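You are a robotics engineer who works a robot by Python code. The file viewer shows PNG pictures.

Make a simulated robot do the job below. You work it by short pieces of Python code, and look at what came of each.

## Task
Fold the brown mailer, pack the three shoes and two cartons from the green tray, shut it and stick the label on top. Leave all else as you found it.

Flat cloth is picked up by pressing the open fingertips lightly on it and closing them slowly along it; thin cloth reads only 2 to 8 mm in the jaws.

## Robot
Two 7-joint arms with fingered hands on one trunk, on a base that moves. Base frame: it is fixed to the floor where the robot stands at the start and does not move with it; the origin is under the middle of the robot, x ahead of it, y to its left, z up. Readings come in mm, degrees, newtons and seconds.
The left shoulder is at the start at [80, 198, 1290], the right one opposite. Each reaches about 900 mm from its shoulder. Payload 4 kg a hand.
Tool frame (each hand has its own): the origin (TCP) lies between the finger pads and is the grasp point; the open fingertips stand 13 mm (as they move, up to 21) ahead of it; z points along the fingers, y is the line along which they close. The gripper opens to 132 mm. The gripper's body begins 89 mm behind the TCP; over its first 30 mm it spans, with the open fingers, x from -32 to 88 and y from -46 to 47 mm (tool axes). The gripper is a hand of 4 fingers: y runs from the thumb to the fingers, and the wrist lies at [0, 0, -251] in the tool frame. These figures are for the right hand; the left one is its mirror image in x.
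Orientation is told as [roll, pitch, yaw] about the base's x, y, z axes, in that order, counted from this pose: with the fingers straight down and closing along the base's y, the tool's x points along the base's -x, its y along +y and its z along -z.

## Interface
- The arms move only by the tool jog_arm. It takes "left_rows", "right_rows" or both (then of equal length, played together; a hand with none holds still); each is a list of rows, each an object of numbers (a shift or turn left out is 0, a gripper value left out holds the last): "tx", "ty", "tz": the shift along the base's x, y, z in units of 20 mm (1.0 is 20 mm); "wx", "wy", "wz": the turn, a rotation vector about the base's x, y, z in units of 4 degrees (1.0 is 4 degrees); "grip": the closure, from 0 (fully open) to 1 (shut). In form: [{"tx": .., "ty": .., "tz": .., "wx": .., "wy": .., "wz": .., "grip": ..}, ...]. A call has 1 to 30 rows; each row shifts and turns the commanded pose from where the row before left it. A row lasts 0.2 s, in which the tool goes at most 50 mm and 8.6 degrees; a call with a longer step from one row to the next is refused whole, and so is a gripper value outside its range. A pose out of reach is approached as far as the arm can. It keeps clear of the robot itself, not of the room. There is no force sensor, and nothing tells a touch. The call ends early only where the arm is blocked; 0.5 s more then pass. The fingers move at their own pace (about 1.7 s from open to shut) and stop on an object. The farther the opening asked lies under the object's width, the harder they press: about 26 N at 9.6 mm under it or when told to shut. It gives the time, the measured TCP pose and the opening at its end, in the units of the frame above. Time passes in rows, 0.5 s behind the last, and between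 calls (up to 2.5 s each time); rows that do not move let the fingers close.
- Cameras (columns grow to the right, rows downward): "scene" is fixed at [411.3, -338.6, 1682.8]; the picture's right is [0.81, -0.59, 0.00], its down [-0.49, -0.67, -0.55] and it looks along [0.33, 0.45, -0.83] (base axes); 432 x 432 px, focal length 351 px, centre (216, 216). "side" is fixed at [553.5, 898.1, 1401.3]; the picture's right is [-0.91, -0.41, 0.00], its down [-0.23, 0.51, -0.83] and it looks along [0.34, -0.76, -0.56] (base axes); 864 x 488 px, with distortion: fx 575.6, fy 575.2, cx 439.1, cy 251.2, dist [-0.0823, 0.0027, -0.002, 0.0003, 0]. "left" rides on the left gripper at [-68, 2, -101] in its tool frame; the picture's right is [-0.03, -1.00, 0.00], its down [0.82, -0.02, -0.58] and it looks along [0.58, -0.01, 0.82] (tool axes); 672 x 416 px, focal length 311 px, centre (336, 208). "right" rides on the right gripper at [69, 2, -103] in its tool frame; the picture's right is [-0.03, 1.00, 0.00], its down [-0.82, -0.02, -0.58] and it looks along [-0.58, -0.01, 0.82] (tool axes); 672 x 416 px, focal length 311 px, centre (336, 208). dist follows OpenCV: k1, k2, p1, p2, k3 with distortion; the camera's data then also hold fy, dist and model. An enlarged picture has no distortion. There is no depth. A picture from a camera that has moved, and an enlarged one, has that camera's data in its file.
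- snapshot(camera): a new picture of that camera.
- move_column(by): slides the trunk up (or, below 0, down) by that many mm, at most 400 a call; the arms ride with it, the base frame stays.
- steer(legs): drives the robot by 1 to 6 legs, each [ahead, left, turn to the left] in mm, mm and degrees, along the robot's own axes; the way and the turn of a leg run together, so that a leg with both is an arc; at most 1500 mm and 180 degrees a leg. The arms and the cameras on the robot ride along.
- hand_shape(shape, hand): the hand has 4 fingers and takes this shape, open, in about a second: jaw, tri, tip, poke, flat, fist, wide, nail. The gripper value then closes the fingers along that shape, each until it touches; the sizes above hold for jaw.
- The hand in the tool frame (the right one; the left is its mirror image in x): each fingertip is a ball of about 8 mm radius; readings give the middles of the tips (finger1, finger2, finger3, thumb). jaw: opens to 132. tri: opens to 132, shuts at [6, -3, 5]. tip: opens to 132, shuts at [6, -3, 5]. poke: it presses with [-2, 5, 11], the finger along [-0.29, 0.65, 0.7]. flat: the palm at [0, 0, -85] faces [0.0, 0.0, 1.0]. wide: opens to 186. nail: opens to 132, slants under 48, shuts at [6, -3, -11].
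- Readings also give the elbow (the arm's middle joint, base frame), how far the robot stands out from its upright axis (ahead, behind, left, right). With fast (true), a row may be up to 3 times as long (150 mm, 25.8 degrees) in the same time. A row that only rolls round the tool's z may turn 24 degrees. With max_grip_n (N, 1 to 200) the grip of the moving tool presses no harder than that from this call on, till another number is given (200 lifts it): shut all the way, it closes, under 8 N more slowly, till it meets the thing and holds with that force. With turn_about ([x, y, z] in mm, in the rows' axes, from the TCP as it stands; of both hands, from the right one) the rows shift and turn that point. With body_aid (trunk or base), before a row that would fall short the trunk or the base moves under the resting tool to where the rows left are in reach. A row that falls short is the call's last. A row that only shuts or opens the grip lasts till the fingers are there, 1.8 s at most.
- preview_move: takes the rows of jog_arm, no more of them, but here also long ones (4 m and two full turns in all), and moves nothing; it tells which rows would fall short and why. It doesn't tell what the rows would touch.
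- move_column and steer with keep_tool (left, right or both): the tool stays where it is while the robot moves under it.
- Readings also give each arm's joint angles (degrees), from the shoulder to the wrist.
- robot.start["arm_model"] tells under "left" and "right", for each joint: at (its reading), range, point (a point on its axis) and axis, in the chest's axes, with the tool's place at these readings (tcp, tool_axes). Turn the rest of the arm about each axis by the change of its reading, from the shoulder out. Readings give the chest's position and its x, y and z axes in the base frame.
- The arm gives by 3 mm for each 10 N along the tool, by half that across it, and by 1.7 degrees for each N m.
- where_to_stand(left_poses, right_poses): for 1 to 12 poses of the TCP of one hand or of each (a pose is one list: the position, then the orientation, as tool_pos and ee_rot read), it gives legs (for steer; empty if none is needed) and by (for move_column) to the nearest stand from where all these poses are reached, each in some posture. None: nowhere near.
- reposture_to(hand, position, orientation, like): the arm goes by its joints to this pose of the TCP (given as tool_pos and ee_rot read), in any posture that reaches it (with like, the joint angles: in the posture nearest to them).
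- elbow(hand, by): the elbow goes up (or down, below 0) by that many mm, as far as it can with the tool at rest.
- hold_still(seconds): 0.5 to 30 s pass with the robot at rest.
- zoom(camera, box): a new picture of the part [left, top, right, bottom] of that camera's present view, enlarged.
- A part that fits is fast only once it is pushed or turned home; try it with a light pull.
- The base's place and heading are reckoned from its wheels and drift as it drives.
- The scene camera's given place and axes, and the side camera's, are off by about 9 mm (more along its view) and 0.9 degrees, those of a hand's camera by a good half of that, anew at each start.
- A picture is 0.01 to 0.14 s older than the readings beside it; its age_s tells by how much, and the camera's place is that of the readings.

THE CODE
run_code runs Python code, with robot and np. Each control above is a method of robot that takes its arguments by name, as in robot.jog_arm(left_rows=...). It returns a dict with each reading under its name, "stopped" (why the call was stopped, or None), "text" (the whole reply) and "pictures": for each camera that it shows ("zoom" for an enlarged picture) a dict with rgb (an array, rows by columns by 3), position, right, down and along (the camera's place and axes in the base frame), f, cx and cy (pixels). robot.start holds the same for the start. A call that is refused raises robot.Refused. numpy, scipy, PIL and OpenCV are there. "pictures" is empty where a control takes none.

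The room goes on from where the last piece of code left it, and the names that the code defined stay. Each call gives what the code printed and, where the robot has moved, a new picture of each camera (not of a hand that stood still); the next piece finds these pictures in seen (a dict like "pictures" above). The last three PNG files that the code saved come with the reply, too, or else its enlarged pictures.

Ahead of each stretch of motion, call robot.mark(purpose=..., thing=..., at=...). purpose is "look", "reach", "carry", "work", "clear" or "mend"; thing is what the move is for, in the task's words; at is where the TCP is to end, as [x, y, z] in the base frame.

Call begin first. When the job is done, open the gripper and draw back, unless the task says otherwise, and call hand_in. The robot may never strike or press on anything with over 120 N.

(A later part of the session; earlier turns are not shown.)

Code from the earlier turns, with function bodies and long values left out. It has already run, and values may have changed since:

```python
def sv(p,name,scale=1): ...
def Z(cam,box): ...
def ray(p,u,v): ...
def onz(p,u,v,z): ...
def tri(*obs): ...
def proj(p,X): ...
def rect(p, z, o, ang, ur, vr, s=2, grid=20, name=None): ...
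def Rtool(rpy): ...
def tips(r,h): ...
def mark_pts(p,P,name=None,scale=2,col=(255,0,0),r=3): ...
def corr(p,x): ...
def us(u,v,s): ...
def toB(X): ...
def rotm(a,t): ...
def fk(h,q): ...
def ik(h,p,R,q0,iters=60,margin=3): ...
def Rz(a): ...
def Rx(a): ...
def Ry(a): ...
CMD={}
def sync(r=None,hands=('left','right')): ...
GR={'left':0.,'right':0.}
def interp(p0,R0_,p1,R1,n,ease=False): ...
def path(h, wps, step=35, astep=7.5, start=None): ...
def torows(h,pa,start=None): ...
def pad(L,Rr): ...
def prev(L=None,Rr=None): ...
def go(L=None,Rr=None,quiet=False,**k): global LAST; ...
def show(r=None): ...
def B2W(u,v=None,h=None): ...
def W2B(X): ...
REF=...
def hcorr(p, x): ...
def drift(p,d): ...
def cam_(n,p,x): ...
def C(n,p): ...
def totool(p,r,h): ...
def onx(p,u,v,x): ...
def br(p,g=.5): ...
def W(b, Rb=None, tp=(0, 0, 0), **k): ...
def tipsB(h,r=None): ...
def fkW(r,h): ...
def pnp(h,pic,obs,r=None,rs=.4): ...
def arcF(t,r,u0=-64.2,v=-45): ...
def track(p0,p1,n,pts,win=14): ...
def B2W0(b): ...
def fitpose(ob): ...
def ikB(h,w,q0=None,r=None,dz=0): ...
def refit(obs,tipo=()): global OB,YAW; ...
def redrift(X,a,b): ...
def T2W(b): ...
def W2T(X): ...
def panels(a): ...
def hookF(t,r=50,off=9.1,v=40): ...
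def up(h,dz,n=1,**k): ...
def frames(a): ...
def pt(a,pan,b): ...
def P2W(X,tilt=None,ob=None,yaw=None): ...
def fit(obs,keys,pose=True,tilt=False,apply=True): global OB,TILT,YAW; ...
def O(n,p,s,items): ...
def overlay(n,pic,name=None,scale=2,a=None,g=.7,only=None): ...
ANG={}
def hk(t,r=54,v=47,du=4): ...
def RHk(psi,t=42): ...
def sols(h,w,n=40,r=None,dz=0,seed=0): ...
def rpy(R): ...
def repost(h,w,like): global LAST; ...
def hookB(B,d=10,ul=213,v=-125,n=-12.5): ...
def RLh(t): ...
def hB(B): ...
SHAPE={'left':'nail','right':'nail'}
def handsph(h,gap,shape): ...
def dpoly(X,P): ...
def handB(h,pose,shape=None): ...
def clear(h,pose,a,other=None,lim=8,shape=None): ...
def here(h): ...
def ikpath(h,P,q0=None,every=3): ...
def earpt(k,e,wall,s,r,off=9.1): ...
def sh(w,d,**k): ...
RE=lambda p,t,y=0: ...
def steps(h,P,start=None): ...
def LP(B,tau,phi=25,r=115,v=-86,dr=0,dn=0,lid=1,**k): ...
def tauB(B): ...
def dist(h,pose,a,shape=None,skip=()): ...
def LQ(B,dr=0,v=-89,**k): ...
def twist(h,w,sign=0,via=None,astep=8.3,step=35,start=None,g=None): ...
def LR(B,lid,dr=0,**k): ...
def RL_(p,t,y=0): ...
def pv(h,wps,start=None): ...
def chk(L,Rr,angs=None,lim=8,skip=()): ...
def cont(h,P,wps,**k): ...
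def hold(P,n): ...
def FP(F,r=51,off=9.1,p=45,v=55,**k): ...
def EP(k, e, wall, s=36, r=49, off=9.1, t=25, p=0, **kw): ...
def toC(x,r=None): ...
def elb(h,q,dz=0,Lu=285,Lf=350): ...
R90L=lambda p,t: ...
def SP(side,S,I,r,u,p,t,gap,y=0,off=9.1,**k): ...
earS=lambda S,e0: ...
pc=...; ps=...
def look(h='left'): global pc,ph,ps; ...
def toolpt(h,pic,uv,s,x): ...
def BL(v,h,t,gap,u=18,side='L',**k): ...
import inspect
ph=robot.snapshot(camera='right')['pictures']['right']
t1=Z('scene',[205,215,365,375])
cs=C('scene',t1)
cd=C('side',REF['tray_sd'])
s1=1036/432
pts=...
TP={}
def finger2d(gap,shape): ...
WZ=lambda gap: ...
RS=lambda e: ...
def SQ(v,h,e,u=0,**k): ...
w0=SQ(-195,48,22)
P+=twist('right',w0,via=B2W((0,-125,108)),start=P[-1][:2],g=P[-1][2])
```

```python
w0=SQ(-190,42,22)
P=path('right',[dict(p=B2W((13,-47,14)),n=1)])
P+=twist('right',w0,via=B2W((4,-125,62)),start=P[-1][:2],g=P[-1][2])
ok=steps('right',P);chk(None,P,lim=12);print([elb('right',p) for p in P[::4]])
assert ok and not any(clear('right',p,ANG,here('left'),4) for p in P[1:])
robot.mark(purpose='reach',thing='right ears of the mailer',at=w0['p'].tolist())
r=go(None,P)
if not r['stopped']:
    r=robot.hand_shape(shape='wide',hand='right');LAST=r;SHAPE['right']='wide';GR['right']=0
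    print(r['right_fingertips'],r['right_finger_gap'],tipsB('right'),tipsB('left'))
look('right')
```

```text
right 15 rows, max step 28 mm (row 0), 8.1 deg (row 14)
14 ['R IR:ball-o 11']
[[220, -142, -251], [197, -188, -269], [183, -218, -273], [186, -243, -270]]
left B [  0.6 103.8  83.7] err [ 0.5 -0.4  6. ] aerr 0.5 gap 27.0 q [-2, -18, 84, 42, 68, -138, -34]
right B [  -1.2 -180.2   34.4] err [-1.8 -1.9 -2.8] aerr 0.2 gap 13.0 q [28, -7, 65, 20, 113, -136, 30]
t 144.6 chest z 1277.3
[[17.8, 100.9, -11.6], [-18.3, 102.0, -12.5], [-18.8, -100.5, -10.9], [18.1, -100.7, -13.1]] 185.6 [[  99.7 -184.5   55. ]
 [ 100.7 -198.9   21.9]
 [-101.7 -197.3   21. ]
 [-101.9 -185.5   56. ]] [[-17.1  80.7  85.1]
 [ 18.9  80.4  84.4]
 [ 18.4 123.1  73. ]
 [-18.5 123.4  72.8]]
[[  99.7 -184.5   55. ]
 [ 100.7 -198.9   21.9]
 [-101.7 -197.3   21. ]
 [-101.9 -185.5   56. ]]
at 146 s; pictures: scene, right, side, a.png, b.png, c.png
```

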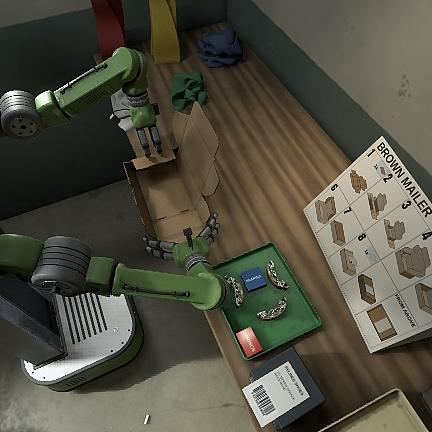

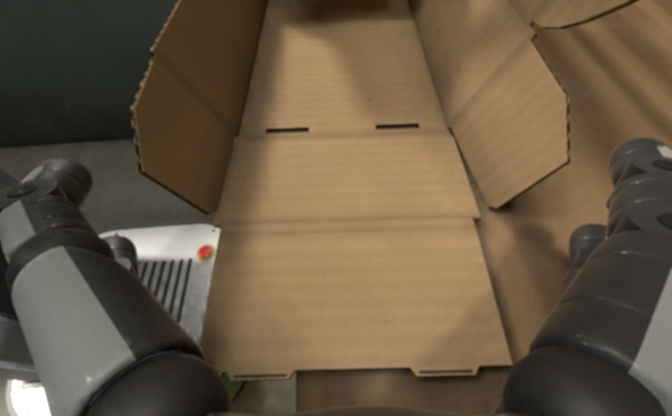

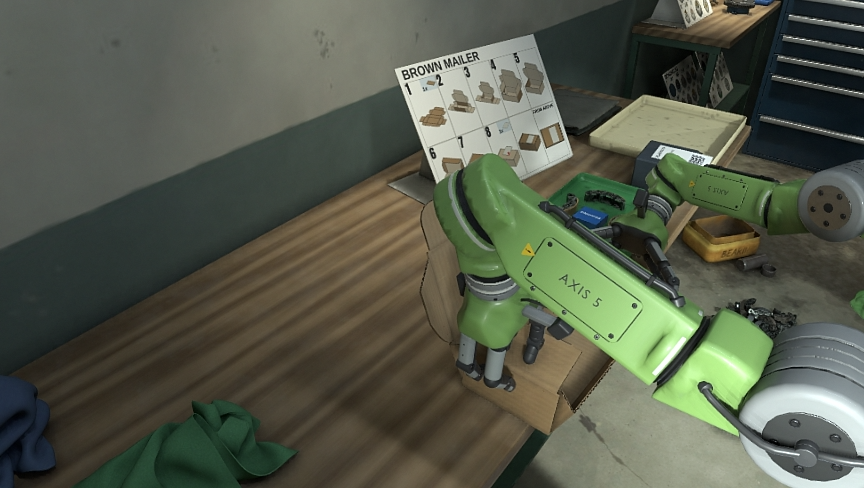

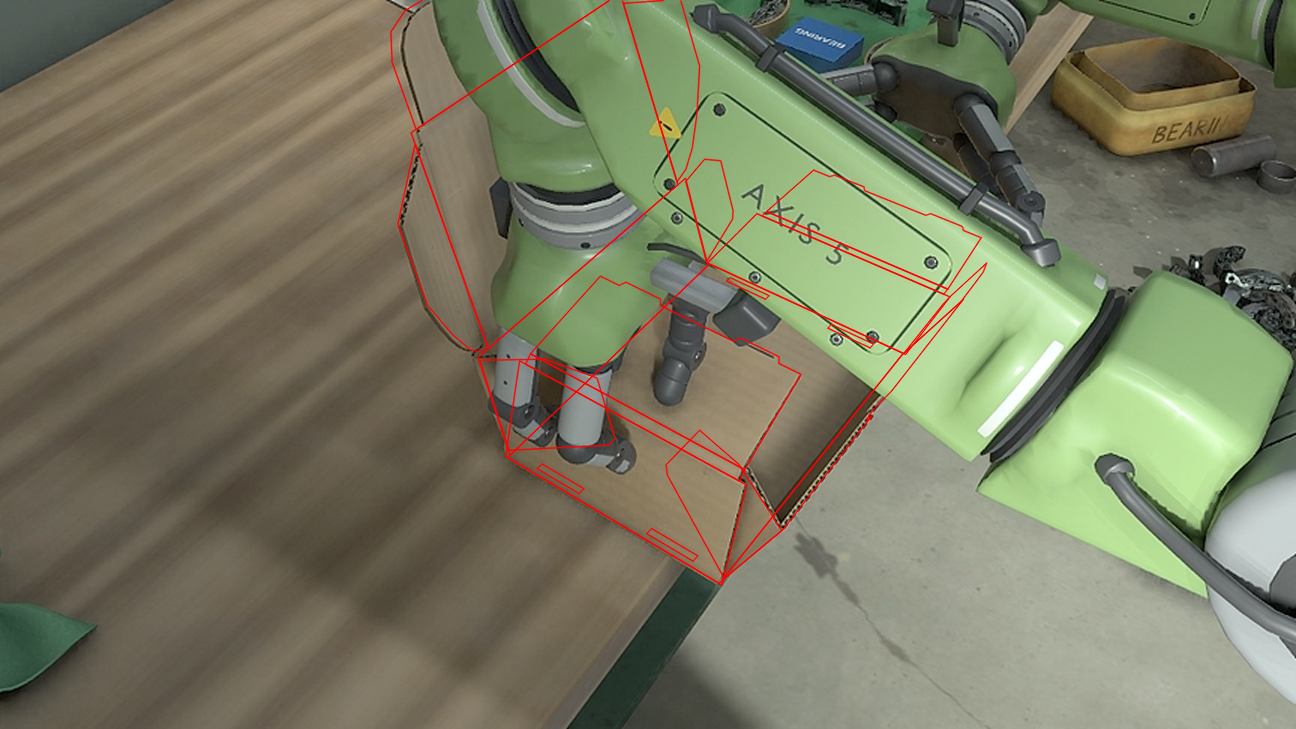

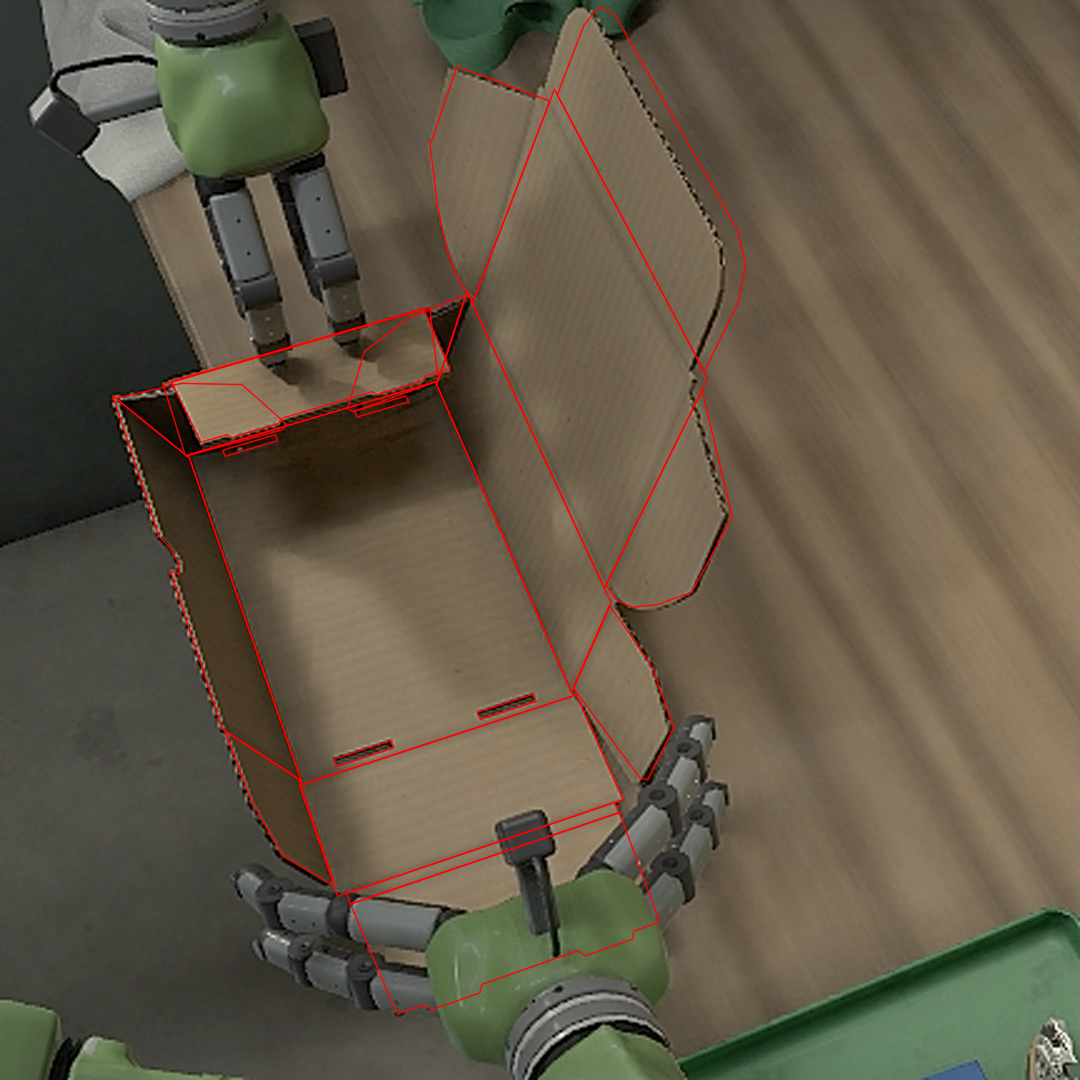

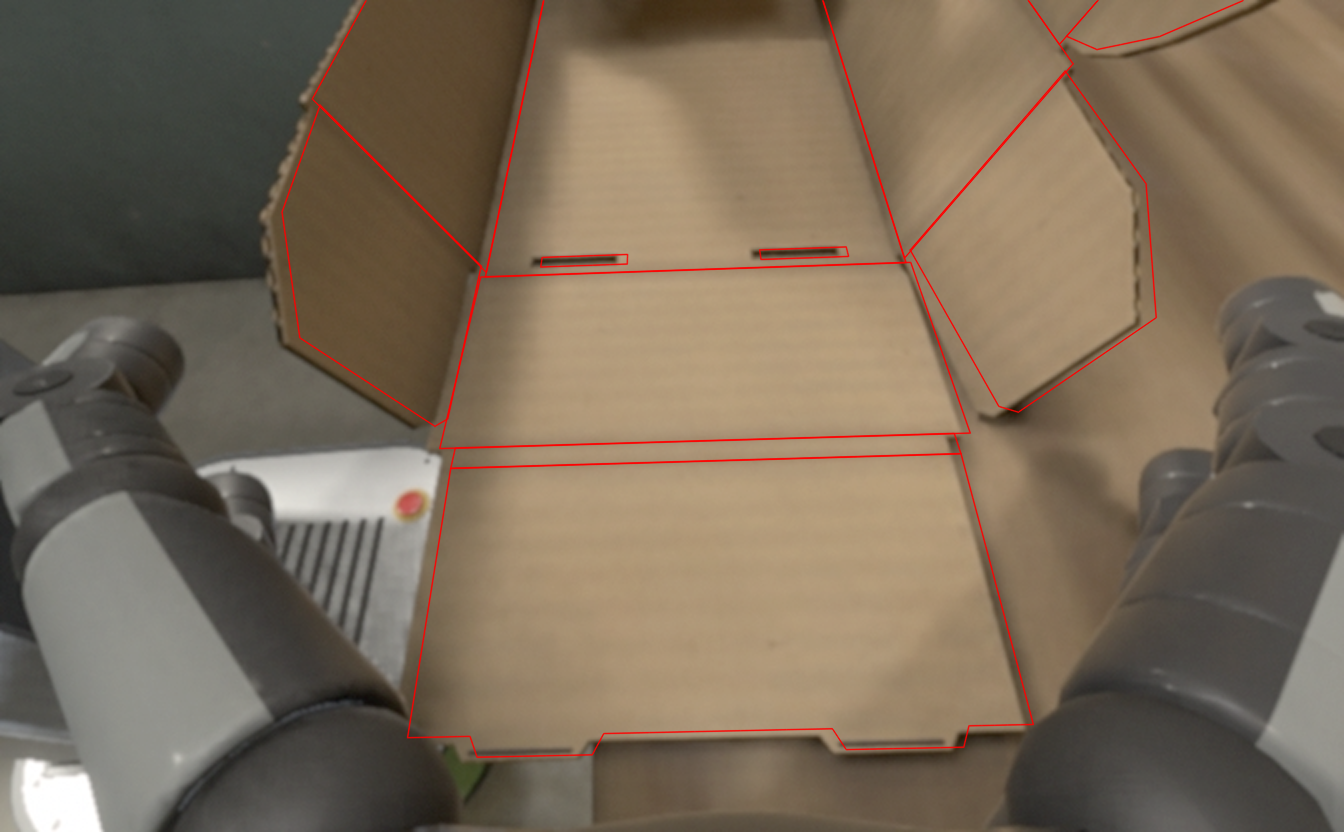

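```python
def UT(v,h,gap,e=25,u=3.5,**k): return W((u,v,h),RS(e),(18,0,-13),g=1-gap/186,**k)   # upper tips at (v,h)
def simear(P,F,B,e0=(0,-13),start=None):
    e=dict(eFR=e0[0],eBR=e0[1]);last=start or here('right');out=[]
    for q in P:
        info={}
        for p,R in interp(last[0],last[1],q[0],q[1],8):
            pass
        for j,(p,R) in enumerate(interp(last[0],last[1],q[0],q[1],10)):
            g=last[2]+(q[2]-last[2])*(j+1)/10;X,r,nm=handB('right',(p,R,g),'wide')
            for k in e:
                for it in range(40):
                    d=dpoly(X,panels(dict(ANG,F=F,B=B,**e))[k])-r-1.1;i=d.argmin()
                    if d[i]>=0:break
                    e[k]+=1
                M=np.linalg.inv(frames(dict(ANG,F=F,B=B,**e))[k]);x=(M@np.r_[X[i],1])[:3]
                info[k]='%s e=%d %s d=%.0f r=%.0f s=%.0f n=%.0f'%(k,e[k],nm[i],d[i],abs(x[0])-66,-x[1]-104.5,x[2]-1.1)
        last=q;print(list(info.values()),[c for c in clear('right',q,dict(ANG,F=F,B=B,**e),None,4,'wide') if c[0]!='e'])
wps=[UT(-166,51,186,n=1),UT(-150,49,186,n=1),UT(-148,49,168,n=1),UT(-144,50,150,n=1),UT(-138,52,132,n=1),UT(-131,53,114,n=1),UT(-123,54,96,n=1),UT(-114,54,78,n=1),UT(-102,54,82,n=1),UT(-90,53,87,n=1),UT(-78,52,92,n=1),UT(-68,51,98,n=1)]
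P=path('right',wps)
simear(P,65.7,68.7);print();simear(P,78,80)
```

```text
['eFR e=0 ball-c d=4 r=58 s=61 n=-8', 'eBR e=-13 ball+c d=5 r=60 s=64 n=-3'] []
['eFR e=1 ball-c d=0 r=57 s=45 n=-10', 'eBR e=-12 ball+c d=0 r=59 s=48 n=-9'] []
['eFR e=13 ball-c d=0 r=53 s=42 n=-11', 'eBR e=1 ball+c d=1 r=55 s=43 n=-11'] []
['eFR e=26 ball-c d=0 r=50 s=39 n=-10', 'eBR e=14 ball+c d=1 r=53 s=38 n=-11'] []
['eFR e=43 ball-c d=0 r=48 s=36 n=-11', 'eBR e=31 ball+c d=0 r=52 s=33 n=-11'] []
['eFR e=60 ball-c d=0 r=45 s=35 n=-10', 'eBR e=52 ball+c d=1 r=49 s=29 n=-11'] []
['eFR e=77 ball-c d=0 r=43 s=37 n=-10', 'eBR e=73 ball+c d=0 r=47 s=30 n=-10'] []
['eFR e=91 ball-c d=0 r=39 s=42 n=-10', 'eBR e=92 ball+c d=0 r=44 s=33 n=-11'] []
['eFR e=109 ball-c d=1 r=40 s=39 n=-11', 'eBR e=114 ball+c d=0 r=44 s=30 n=-11'] []
['eFR e=126 ball-c d=0 r=40 s=39 n=-10', 'eBR e=135 ball+c d=0 r=44 s=31 n=-10'] []
['eFR e=143 ball-o d=0 r=10 s=22 n=-10', 'eBR e=162 ball+o d=0 r=14 s=15 n=-10'] ['dR:pip+c 3']
['eFR e=161 ball-o d=0 r=11 s=26 n=-11', 'eBR e=177 ball+o d=0 r=14 s=22 n=-10'] ['B:mid+o 1', 'dR:pip+c 1']

['eFR e=0 ball-c d=12 r=55 s=61 n=-20', 'eBR e=-13 ball+c d=9 r=56 s=67 n=-15'] []
['eFR e=0 ball-c d=11 r=53 s=45 n=-21', 'eBR e=-13 dist+c d=9 r=58 s=61 n=-16'] []
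['eFR e=0 ball-c d=2 r=52 s=44 n=-12', 'eBR e=-13 ball+c d=0 r=52 s=47 n=-10'] []
['eFR e=11 ball-c d=0 r=51 s=38 n=-11', 'eBR e=-1 dist+c d=0 r=56 s=50 n=-10'] []
['eFR e=28 ball-c d=0 r=51 s=32 n=-10', 'eBR e=14 ball+c d=0 r=52 s=32 n=-11'] []
['eFR e=50 ball-c d=0 r=50 s=29 n=-11', 'eBR e=36 ball+c d=0 r=52 s=25 n=-10'] []
['eFR e=73 ball-c d=0 r=49 s=29 n=-11', 'eBR e=66 ball+c d=0 r=51 s=22 n=-11'] []
['eFR e=92 ball-c d=0 r=47 s=33 n=-11', 'eBR e=92 ball+c d=0 r=49 s=24 n=-10'] []
['eFR e=114 ball-c d=0 r=47 s=29 n=-10', 'eBR e=124 ball+c d=0 r=50 s=20 n=-10'] []
['eFR e=136 ball-c d=0 r=47 s=30 n=-10', 'eBR e=151 ball+c d=0 r=49 s=22 n=-10'] ['dR:pip+c 1']
['eFR e=152 ball-c d=0 r=47 s=35 n=-10', 'eBR e=174 ball+o d=0 r=17 s=12 n=-10'] ['B:mid+c 0', 'dR:pip+c -7']
['eFR e=167 ball-o d=0 r=14 s=24 n=-11', 'eBR e=574 mid+c d=-4 r=67 s=-2 n=-4'] ['F:pip-c 1', 'B:mid+c -5', 'lid:mid+c -1', 'dR:pip+c -10']
at 146 s; pictures: none, as the robot has not moved
```

```python
wps=[UT(-166,50,186,u=4,n=1),UT(-151,49,186,u=4,n=1),UT(-150,49,168,u=3.5,n=1),UT(-147,50,150,u=3,n=1),UT(-142,52,132,u=2,n=1),UT(-136,53,114,u=1.5,n=1),UT(-129,54,96,u=1,n=1),UT(-121,54,80,u=1,n=1),UT(-113,54,66,u=1,n=1),UT(-105,54,72,u=1,n=1)]
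P=path('right',wps)
simear(P,70,72);assert steps('right',P)
robot.mark(purpose='work',thing='right ears of the mailer',at=P[-1][0].tolist())
r=go(None,P);print(r['right_fingertips'],tipsB('left'))
ANG.update(eFR=100,eBR=100);look('right')
```

```text
['eFR e=0 ball-c d=6 r=57 s=61 n=-12', 'eBR e=-13 ball+c d=5 r=59 s=65 n=-8'] []
['eFR e=0 ball-c d=3 r=56 s=46 n=-13', 'eBR e=-13 ball+c d=2 r=58 s=50 n=-11'] []
['eFR e=7 ball-c d=0 r=53 s=45 n=-10', 'eBR e=-3 ball+c d=1 r=55 s=46 n=-11'] []
['eFR e=19 ball-c d=0 r=51 s=41 n=-10', 'eBR e=9 ball+c d=0 r=53 s=41 n=-11'] []
['eFR e=33 ball-c d=0 r=50 s=38 n=-11', 'eBR e=25 ball+c d=0 r=51 s=37 n=-10'] []
['eFR e=49 ball-c d=0 r=48 s=36 n=-11', 'eBR e=44 ball+c d=0 r=50 s=33 n=-11'] []
['eFR e=66 ball-c d=1 r=46 s=36 n=-11', 'eBR e=63 ball+c d=0 r=48 s=33 n=-11'] []
['eFR e=81 ball-c d=0 r=43 s=38 n=-11', 'eBR e=80 ball+c d=0 r=45 s=35 n=-11'] []
['eFR e=93 ball-c d=1 r=41 s=42 n=-11', 'eBR e=93 ball+c d=0 r=43 s=39 n=-11'] []
['eFR e=105 ball-c d=1 r=42 s=38 n=-11', 'eBR e=106 ball+c d=0 r=44 s=35 n=-10'] []
right 10 rows, max step 19 mm (row 0), 3.0 deg (row 0)
left B [  1.6 105.5  81.5] err [1.9 1.  3.8] aerr 0.4 gap 27.2 q [-2, -18, 84, 42, 68, -138, -34]
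right B [   1.  -103.1   30.7] err [-0.6 -2.2 -1.5] aerr 0.3 gap 84.8 q [17, -16, 67, 30, 105, -121, 28]
t 148.0 chest z 1277.3
[[17.5, 47.4, 8.3], [-18.3, 32.1, 5.5], [-18.4, -32.2, 5.1], [17.7, -53.9, 7.9]] [[-16.4  83.8  80.8]
 [ 19.1  84.3  82.6]
 [ 20.2 126.4  71.5]
 [-17.4 125.5  70.8]]
[[  48.5  -88.4   43.2]
 [  33.2 -106.    11.8]
 [ -31.1 -106.1   11.7]
 [ -52.8  -88.3   43.2]]
at 149 s; pictures: scene, right, side, a.png, b.png, c.png
```

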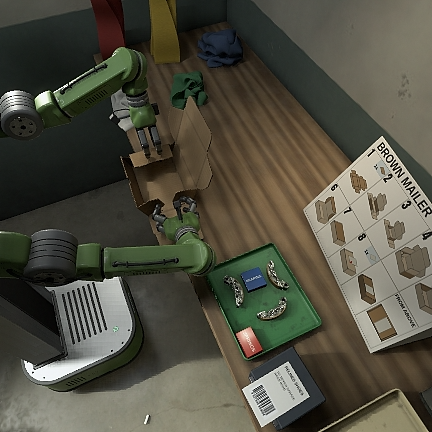

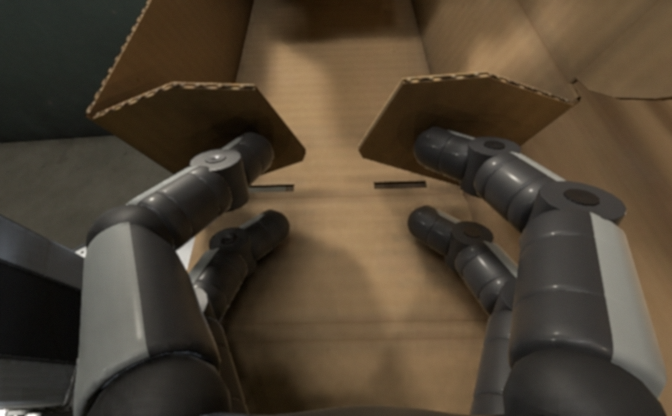

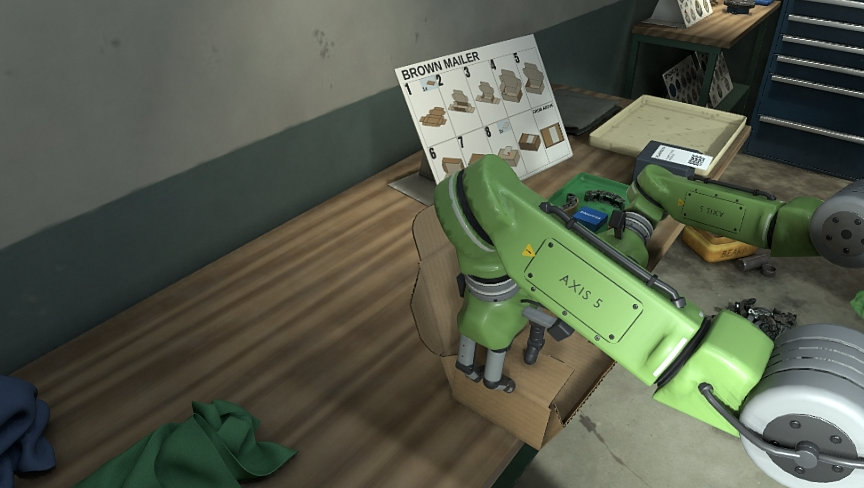

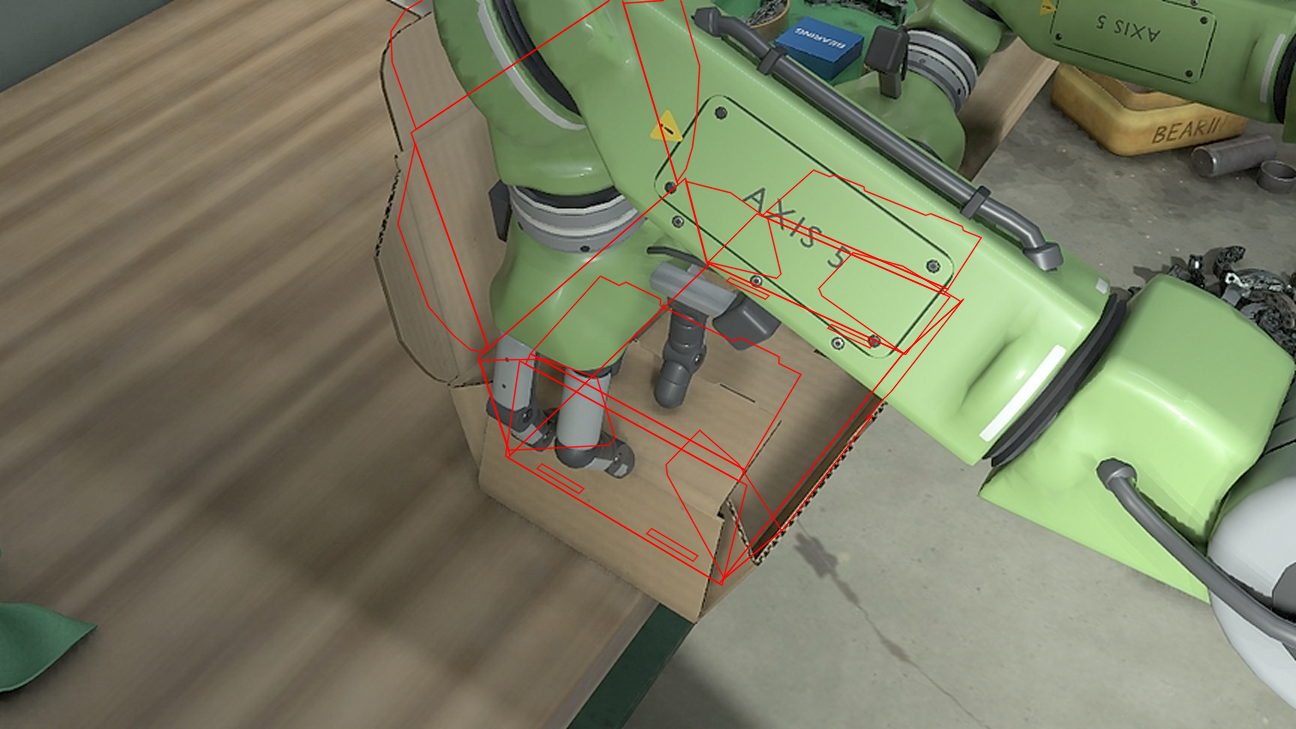

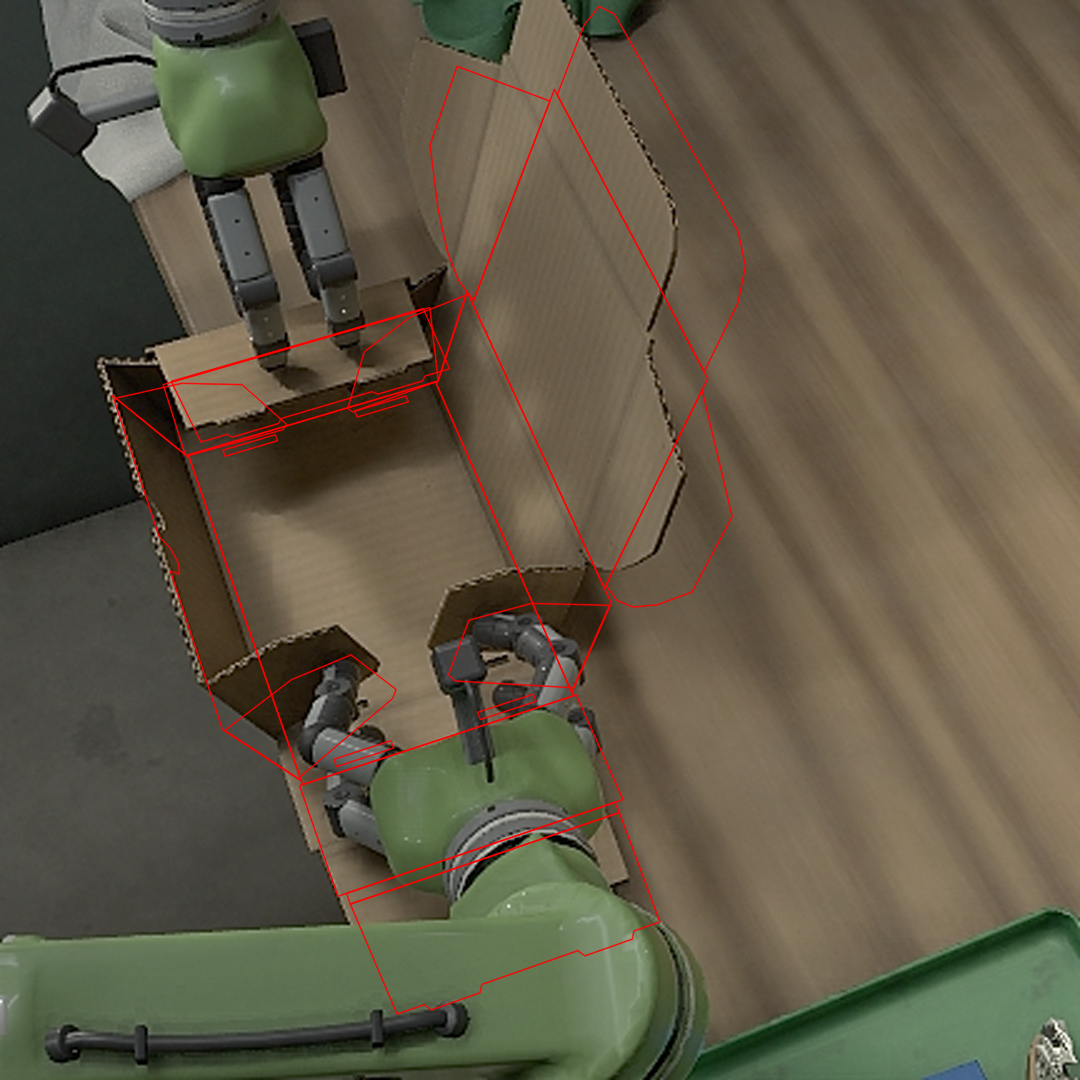

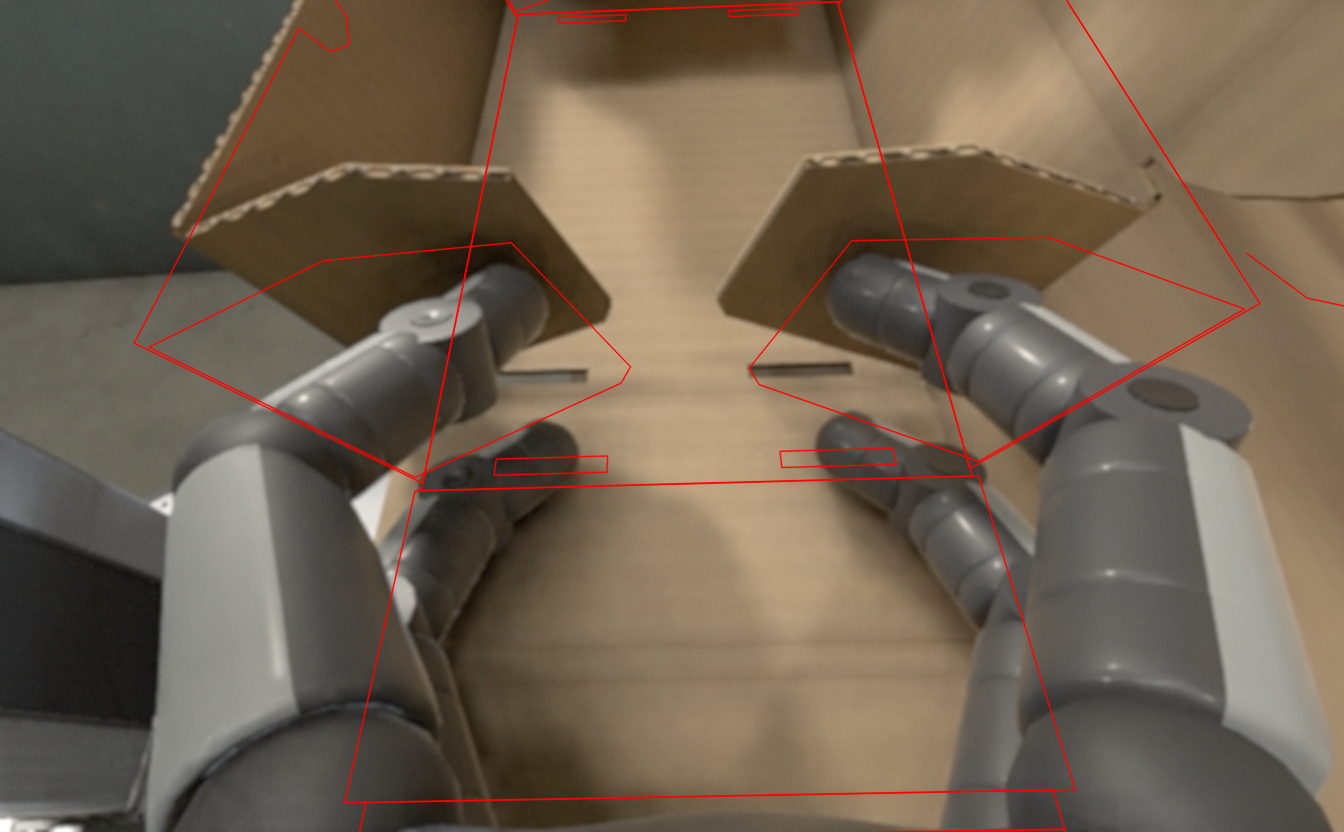

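```python
WZ=lambda gap:np.interp(gap,[132,160,186],[5,-1,-12])
obs=O('scene',pc,2.5,[('F',(-129,105),(100,360)),('F',(-129,-105),(200,683)),('B',(129,105),(445,267)),('B',(129,-105),(585,567)),('IL',(-60.2,237.7),(186,428)),('IL',(60.2,237.7),(432,356)),('IL',(-63.5,177),(157,350)),('IL',(63.5,177),(404,281)),
 ('eFR',(-110.8,-166.3),(335,626)),('eBR',(110.8,-166.3),(450,590)),('SR',(-67.5,-171),(310,851)),('lid',(257.5,-96),(650,335)),('dR',(231.7,-150.2),(683,470))])
obs+=O('side',ps,1.5,[('SL',(-67.5,107),(700,621)),('SL',(67.5,107),(479,487)),('SL',(-67.5,171),(721,517)),('F',(-129,105),(757,563)),('B',(129,105),(451,387))])
obs+=O('right',ph,2,[('base',(-21.2,-101.2),(586,375)),('base',(21.2,-101.2),(750,370)),('base',(48.8,-101.2),(851,368)),('F',(-129,-105),(176,228)),('eFR',(-110.8,-166.3),(510,175)),('eBR',(110.8,-166.3),(808,160)),('eFR',(-124,-141),(345,168)),('eBR',(124.5,-141),(975,150)),('B',(129,-105),(1157,200))])
fit(obs,['F','B','lid','SL','IL','eFR','eBR','dR'])
overlay('side',ps,'a.png',1.5);overlay('scene',pc,'b.png',2.5);overlay('right',ph,'c.png',2)
print(tipsB('left'),tipsB('right'),W2B(CMD['left'][0]),W2B(CMD['right'][0]))
```

```text
T [34.1 23.1] yaw-T -3.3 tilt [-0.  0. -0.] {'F': 67.3, 'B': 68.1, 'lid': 3.4, 'SL': 100.8, 'IL': 73.0, 'eFR': 91.8, 'eBR': 93.1, 'dR': -2.2}
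res [2.1 0.3 4.  1.4 0.6 0.5 1.8 0.1 0.3 2.2 0.4 2.5 3.1 0.6 1.6 2.6 0.8 1.1 1.7 0.8 1.9 0.9 0.6 0.3 0.3 1.6 1.8]
[[-13.2  57.9  80.8]
 [ 22.3  58.8  82.6]
 [ 23.  100.9  71.5]
 [-14.6  99.6  70.8]] [[  53.3 -113.7   43.2]
 [  38.2 -131.4   11.8]
 [ -26.1 -132.1   11.7]
 [ -48.  -114.5   43.2]] [ 3.  78.4 77.7] [   6.  -126.5   32.2]
at 149 s; pictures: a.png, b.png, c.png
```

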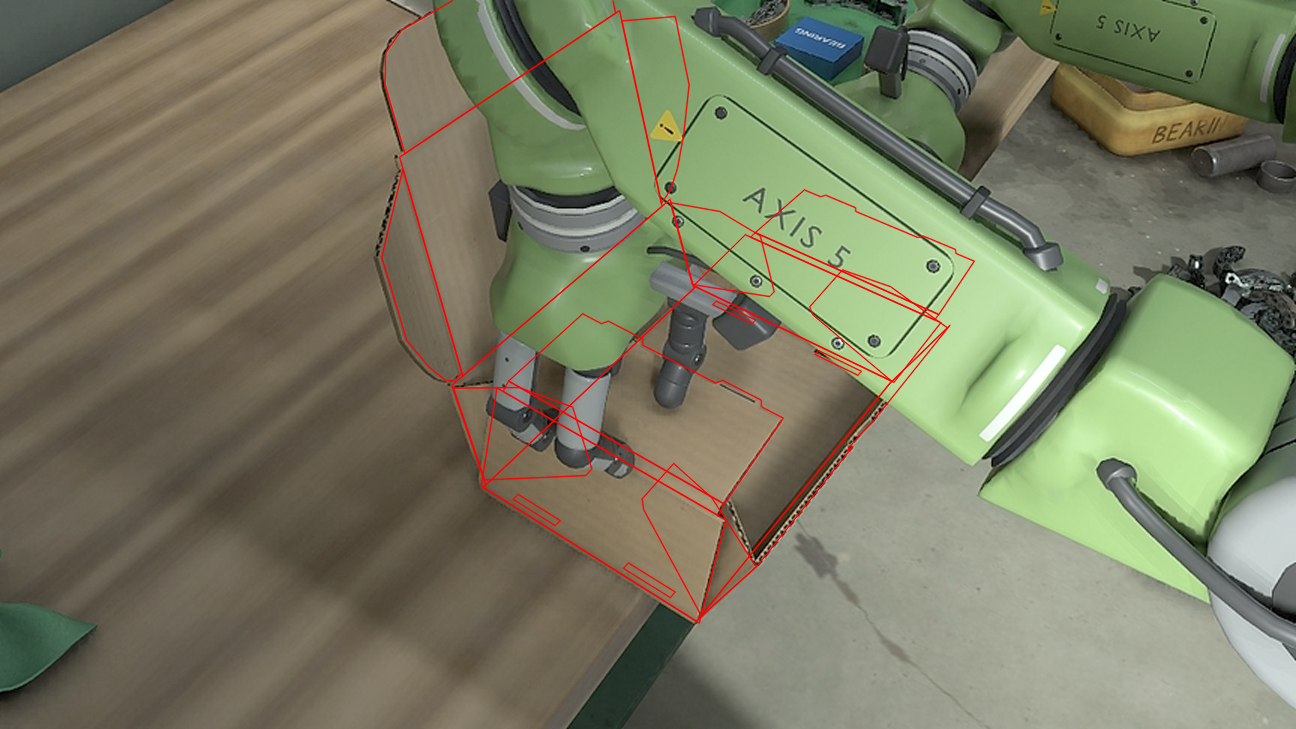

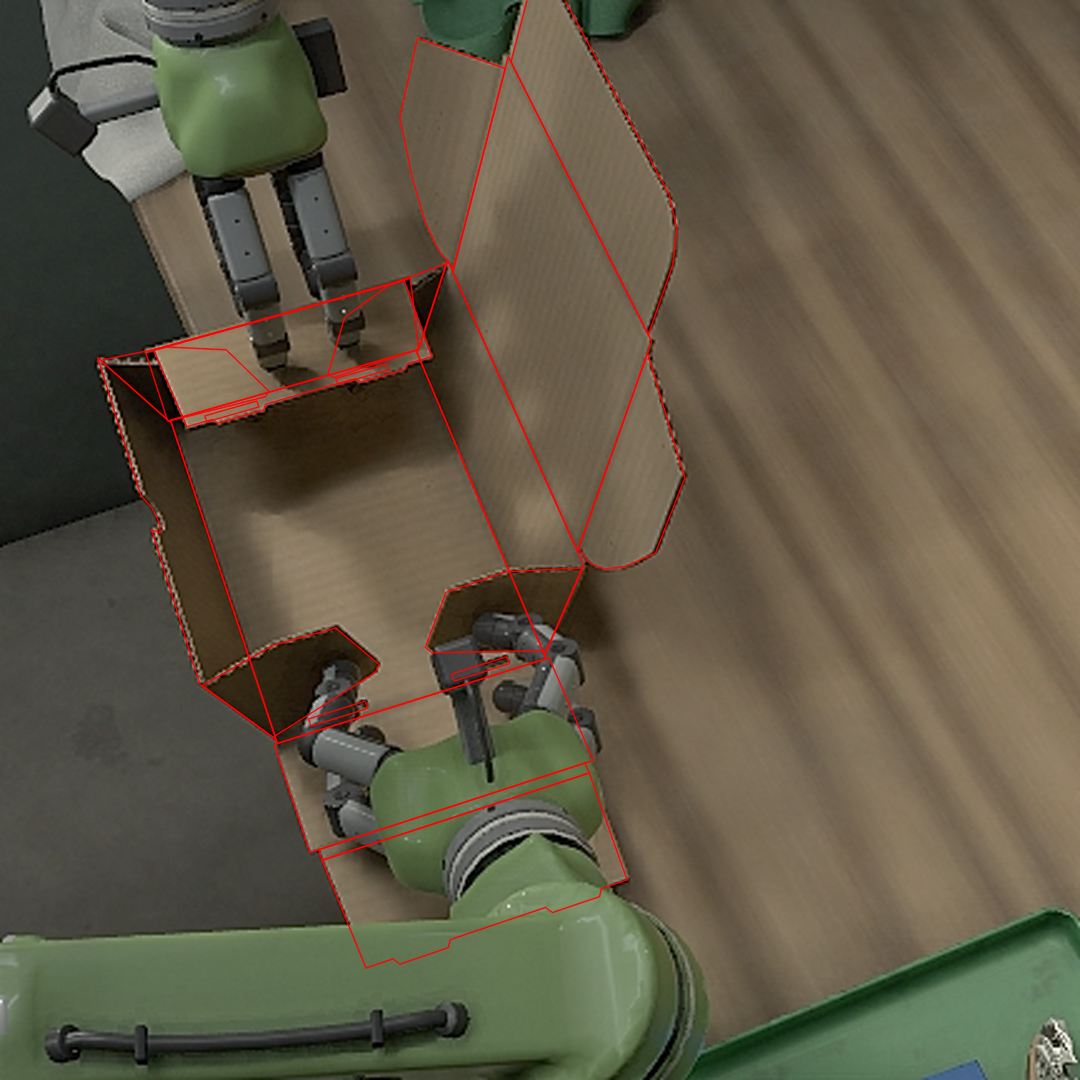

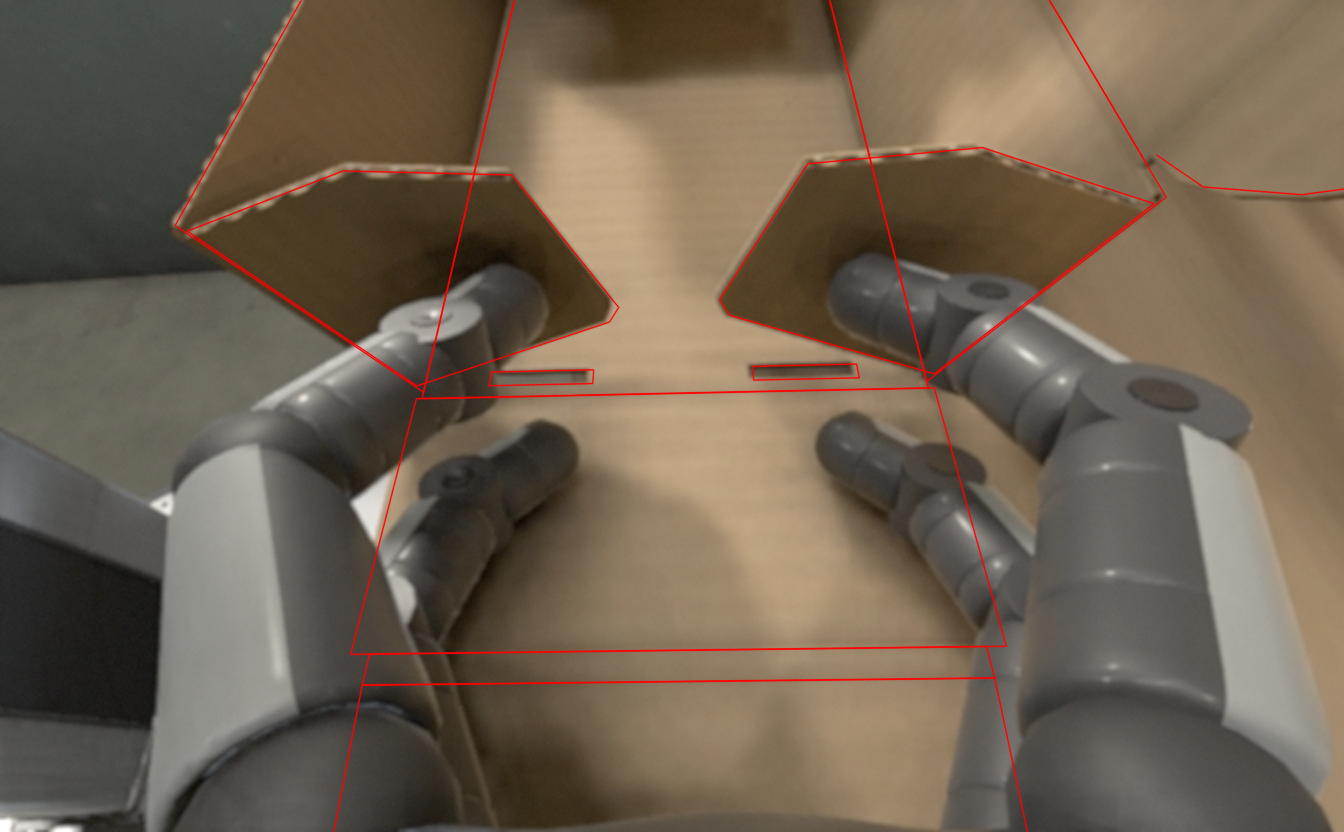

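```python
def UT(v,h,gap,e=25,u=0,**k): return W((u,v,h),RS(e),(18,0,WZ(gap)),g=1-gap/186,**k)
WZ=lambda gap:float(np.interp(gap,[132,160,186],[5,-2.5,-12]))
cl=W2B(CMD['left'][0]+CMD['left'][1]@np.array([18,21.5,5]));print('left cmd inner far ball',cl, W2B(CMD['right'][0]+CMD['right'][1]@np.array([18,0,5])))
PR=path('right',[UT(-124,48,90,24,5,n=1),UT(-133,49,110,23,4,n=1),UT(-138,50,132,22,3,n=1),UT(-139,51,154,21,2,n=1),UT(-134,51,174,20,1,n=1),UT(-125,51,186,19,.5,n=1),UT(-112,51,186,18,.5,n=1),UT(-102,51,186,18,.5,n=1),UT(-94,51,186,18,.5,n=1)])
PL=path('left',[dict(n=2),BL(cl[1]+1,cl[2],24,44,u=cl[0],n=5)])
steps('right',PR);steps('left',PL)
chk(PL,PR,angs=[dict(eFR=e,eBR=e) for e in (75,58,42,33,33)],lim=4)
print([elb('left',p) for p in PL[-1:]])
prev(PL,PR);print(W2B(PL[-1][0]+PL[-1][1]@np.array([18,-30,5])))
```

```text
left cmd inner far ball [21.2 56.5 78. ] [   5.8 -114.4   46.4]
right 9 rows, max step 14 mm (row 5), 1.1 deg (row 0)
left 7 rows, max step 2 mm (row 3), 2.0 deg (row 6)
0 ['L SL:ball-c -5', 'L sL:ball-c -5', 'L IL:ball+c -3', 'R eFR:ball-c 1', 'R eBR:ball+c 3', 'R SR:ball-o 4']
1 ['L SL:ball-c -5', 'L sL:ball-c -5', 'L IL:ball+c -3', 'R eFR:ball-c 2']
2 ['L SL:ball-c -3', 'L sL:ball-c -3', 'L IL:ball+c -3', 'R eFR:ball-c 3']
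3 ['L SL:ball-c -1', 'L sL:ball-c -0', 'L IL:ball+c -3']
4 ['L SL:ball-c 2', 'L sL:ball-c 3', 'L IL:ball+c -3']
5 ['L SL:ball-c 4', 'L IL:ball+c -3']
6 ['L IL:ball+o -3']
7 ['L IL:ball+o -3', 'R F:ball-c 4', 'R eFR:pip-c -0', 'R eBR:pip+c 1']
8 ['L IL:ball+o -3', 'R F:dist-c 2', 'R B:dist+c 3', 'R eFR:pip-c -6', 'R eBR:pip+c -5', 'R dR:mid+c 1']
[[212, 208, -261]]
every row is in reach
left fingertips at the last pose, as now bent (base frame): [[682.0, 401.0, 895.0], [717.0, 392.0, 895.0], [729.0, 432.0, 877.0], [693.0, 443.0, 877.0]]
right fingertips at the last pose, as now bent (base frame): [[691.0, 250.0, 864.0], [689.0, 239.0, 830.0], [621.0, 259.0, 829.0], [622.0, 270.0, 864.0]]
[ 21.2 112.3  53.6]
at 149 s; pictures: scene, side
```

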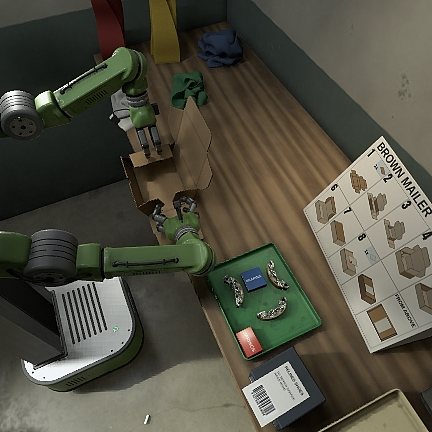

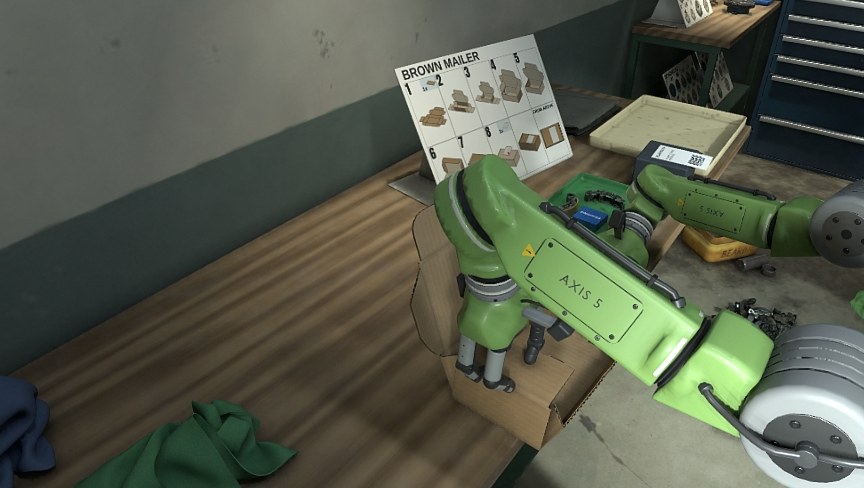

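```python
PR=path('right',[UT(-124,48,90,24,5,n=1),UT(-133,49,110,23,4,n=1),UT(-138,50,132,22,3,n=1),UT(-139,51,154,21,2,n=1),UT(-134,51,174,20,1,n=1),UT(-125,51,186,19,.5,n=1),UT(-113,51,186,18,.5,n=1),UT(-103,50.5,186,17,.5,n=1),UT(-95,50.5,186,17,.5,n=1)])
robot.mark(purpose='reach',thing='front and back walls of the mailer',at=PR[-1][0].tolist())
r=go(PL,PR);print(r['right_fingertips'],tipsB('left'))
ANG.update(eFR=38,eBR=38);look('right')
```

```text
left B [ 4.2 90.6 71.8] err [2.  3.3 1.4] aerr 0.3 gap 38.1 q [5, -17, 82, 40, 77, -137, -40]
right B [  0.4 -91.   27.6] err [-0.7 -2.1 -2.2] aerr 0.3 gap 182.8 q [13, -15, 63, 28, 110, -116, 23]
t 151.2 chest z 1276.8
[[18.7, 102.7, -12.7], [-17.9, 101.4, -12.0], [-17.9, -101.5, -11.4], [18.5, -98.9, -13.7]] [[-14.6  66.   78. ]
 [ 21.4  67.4  78.8]
 [ 22.1 110.1  58.8]
 [-14.2 113.6  55.6]]
[[ 103.   -97.5   49.6]
 [ 101.9 -107.6   14.5]
 [-101.  -107.3   13.3]
 [ -98.6  -98.8   48.8]]
at 151 s; pictures: scene, right, left, side, a.png, b.png, c.png
```

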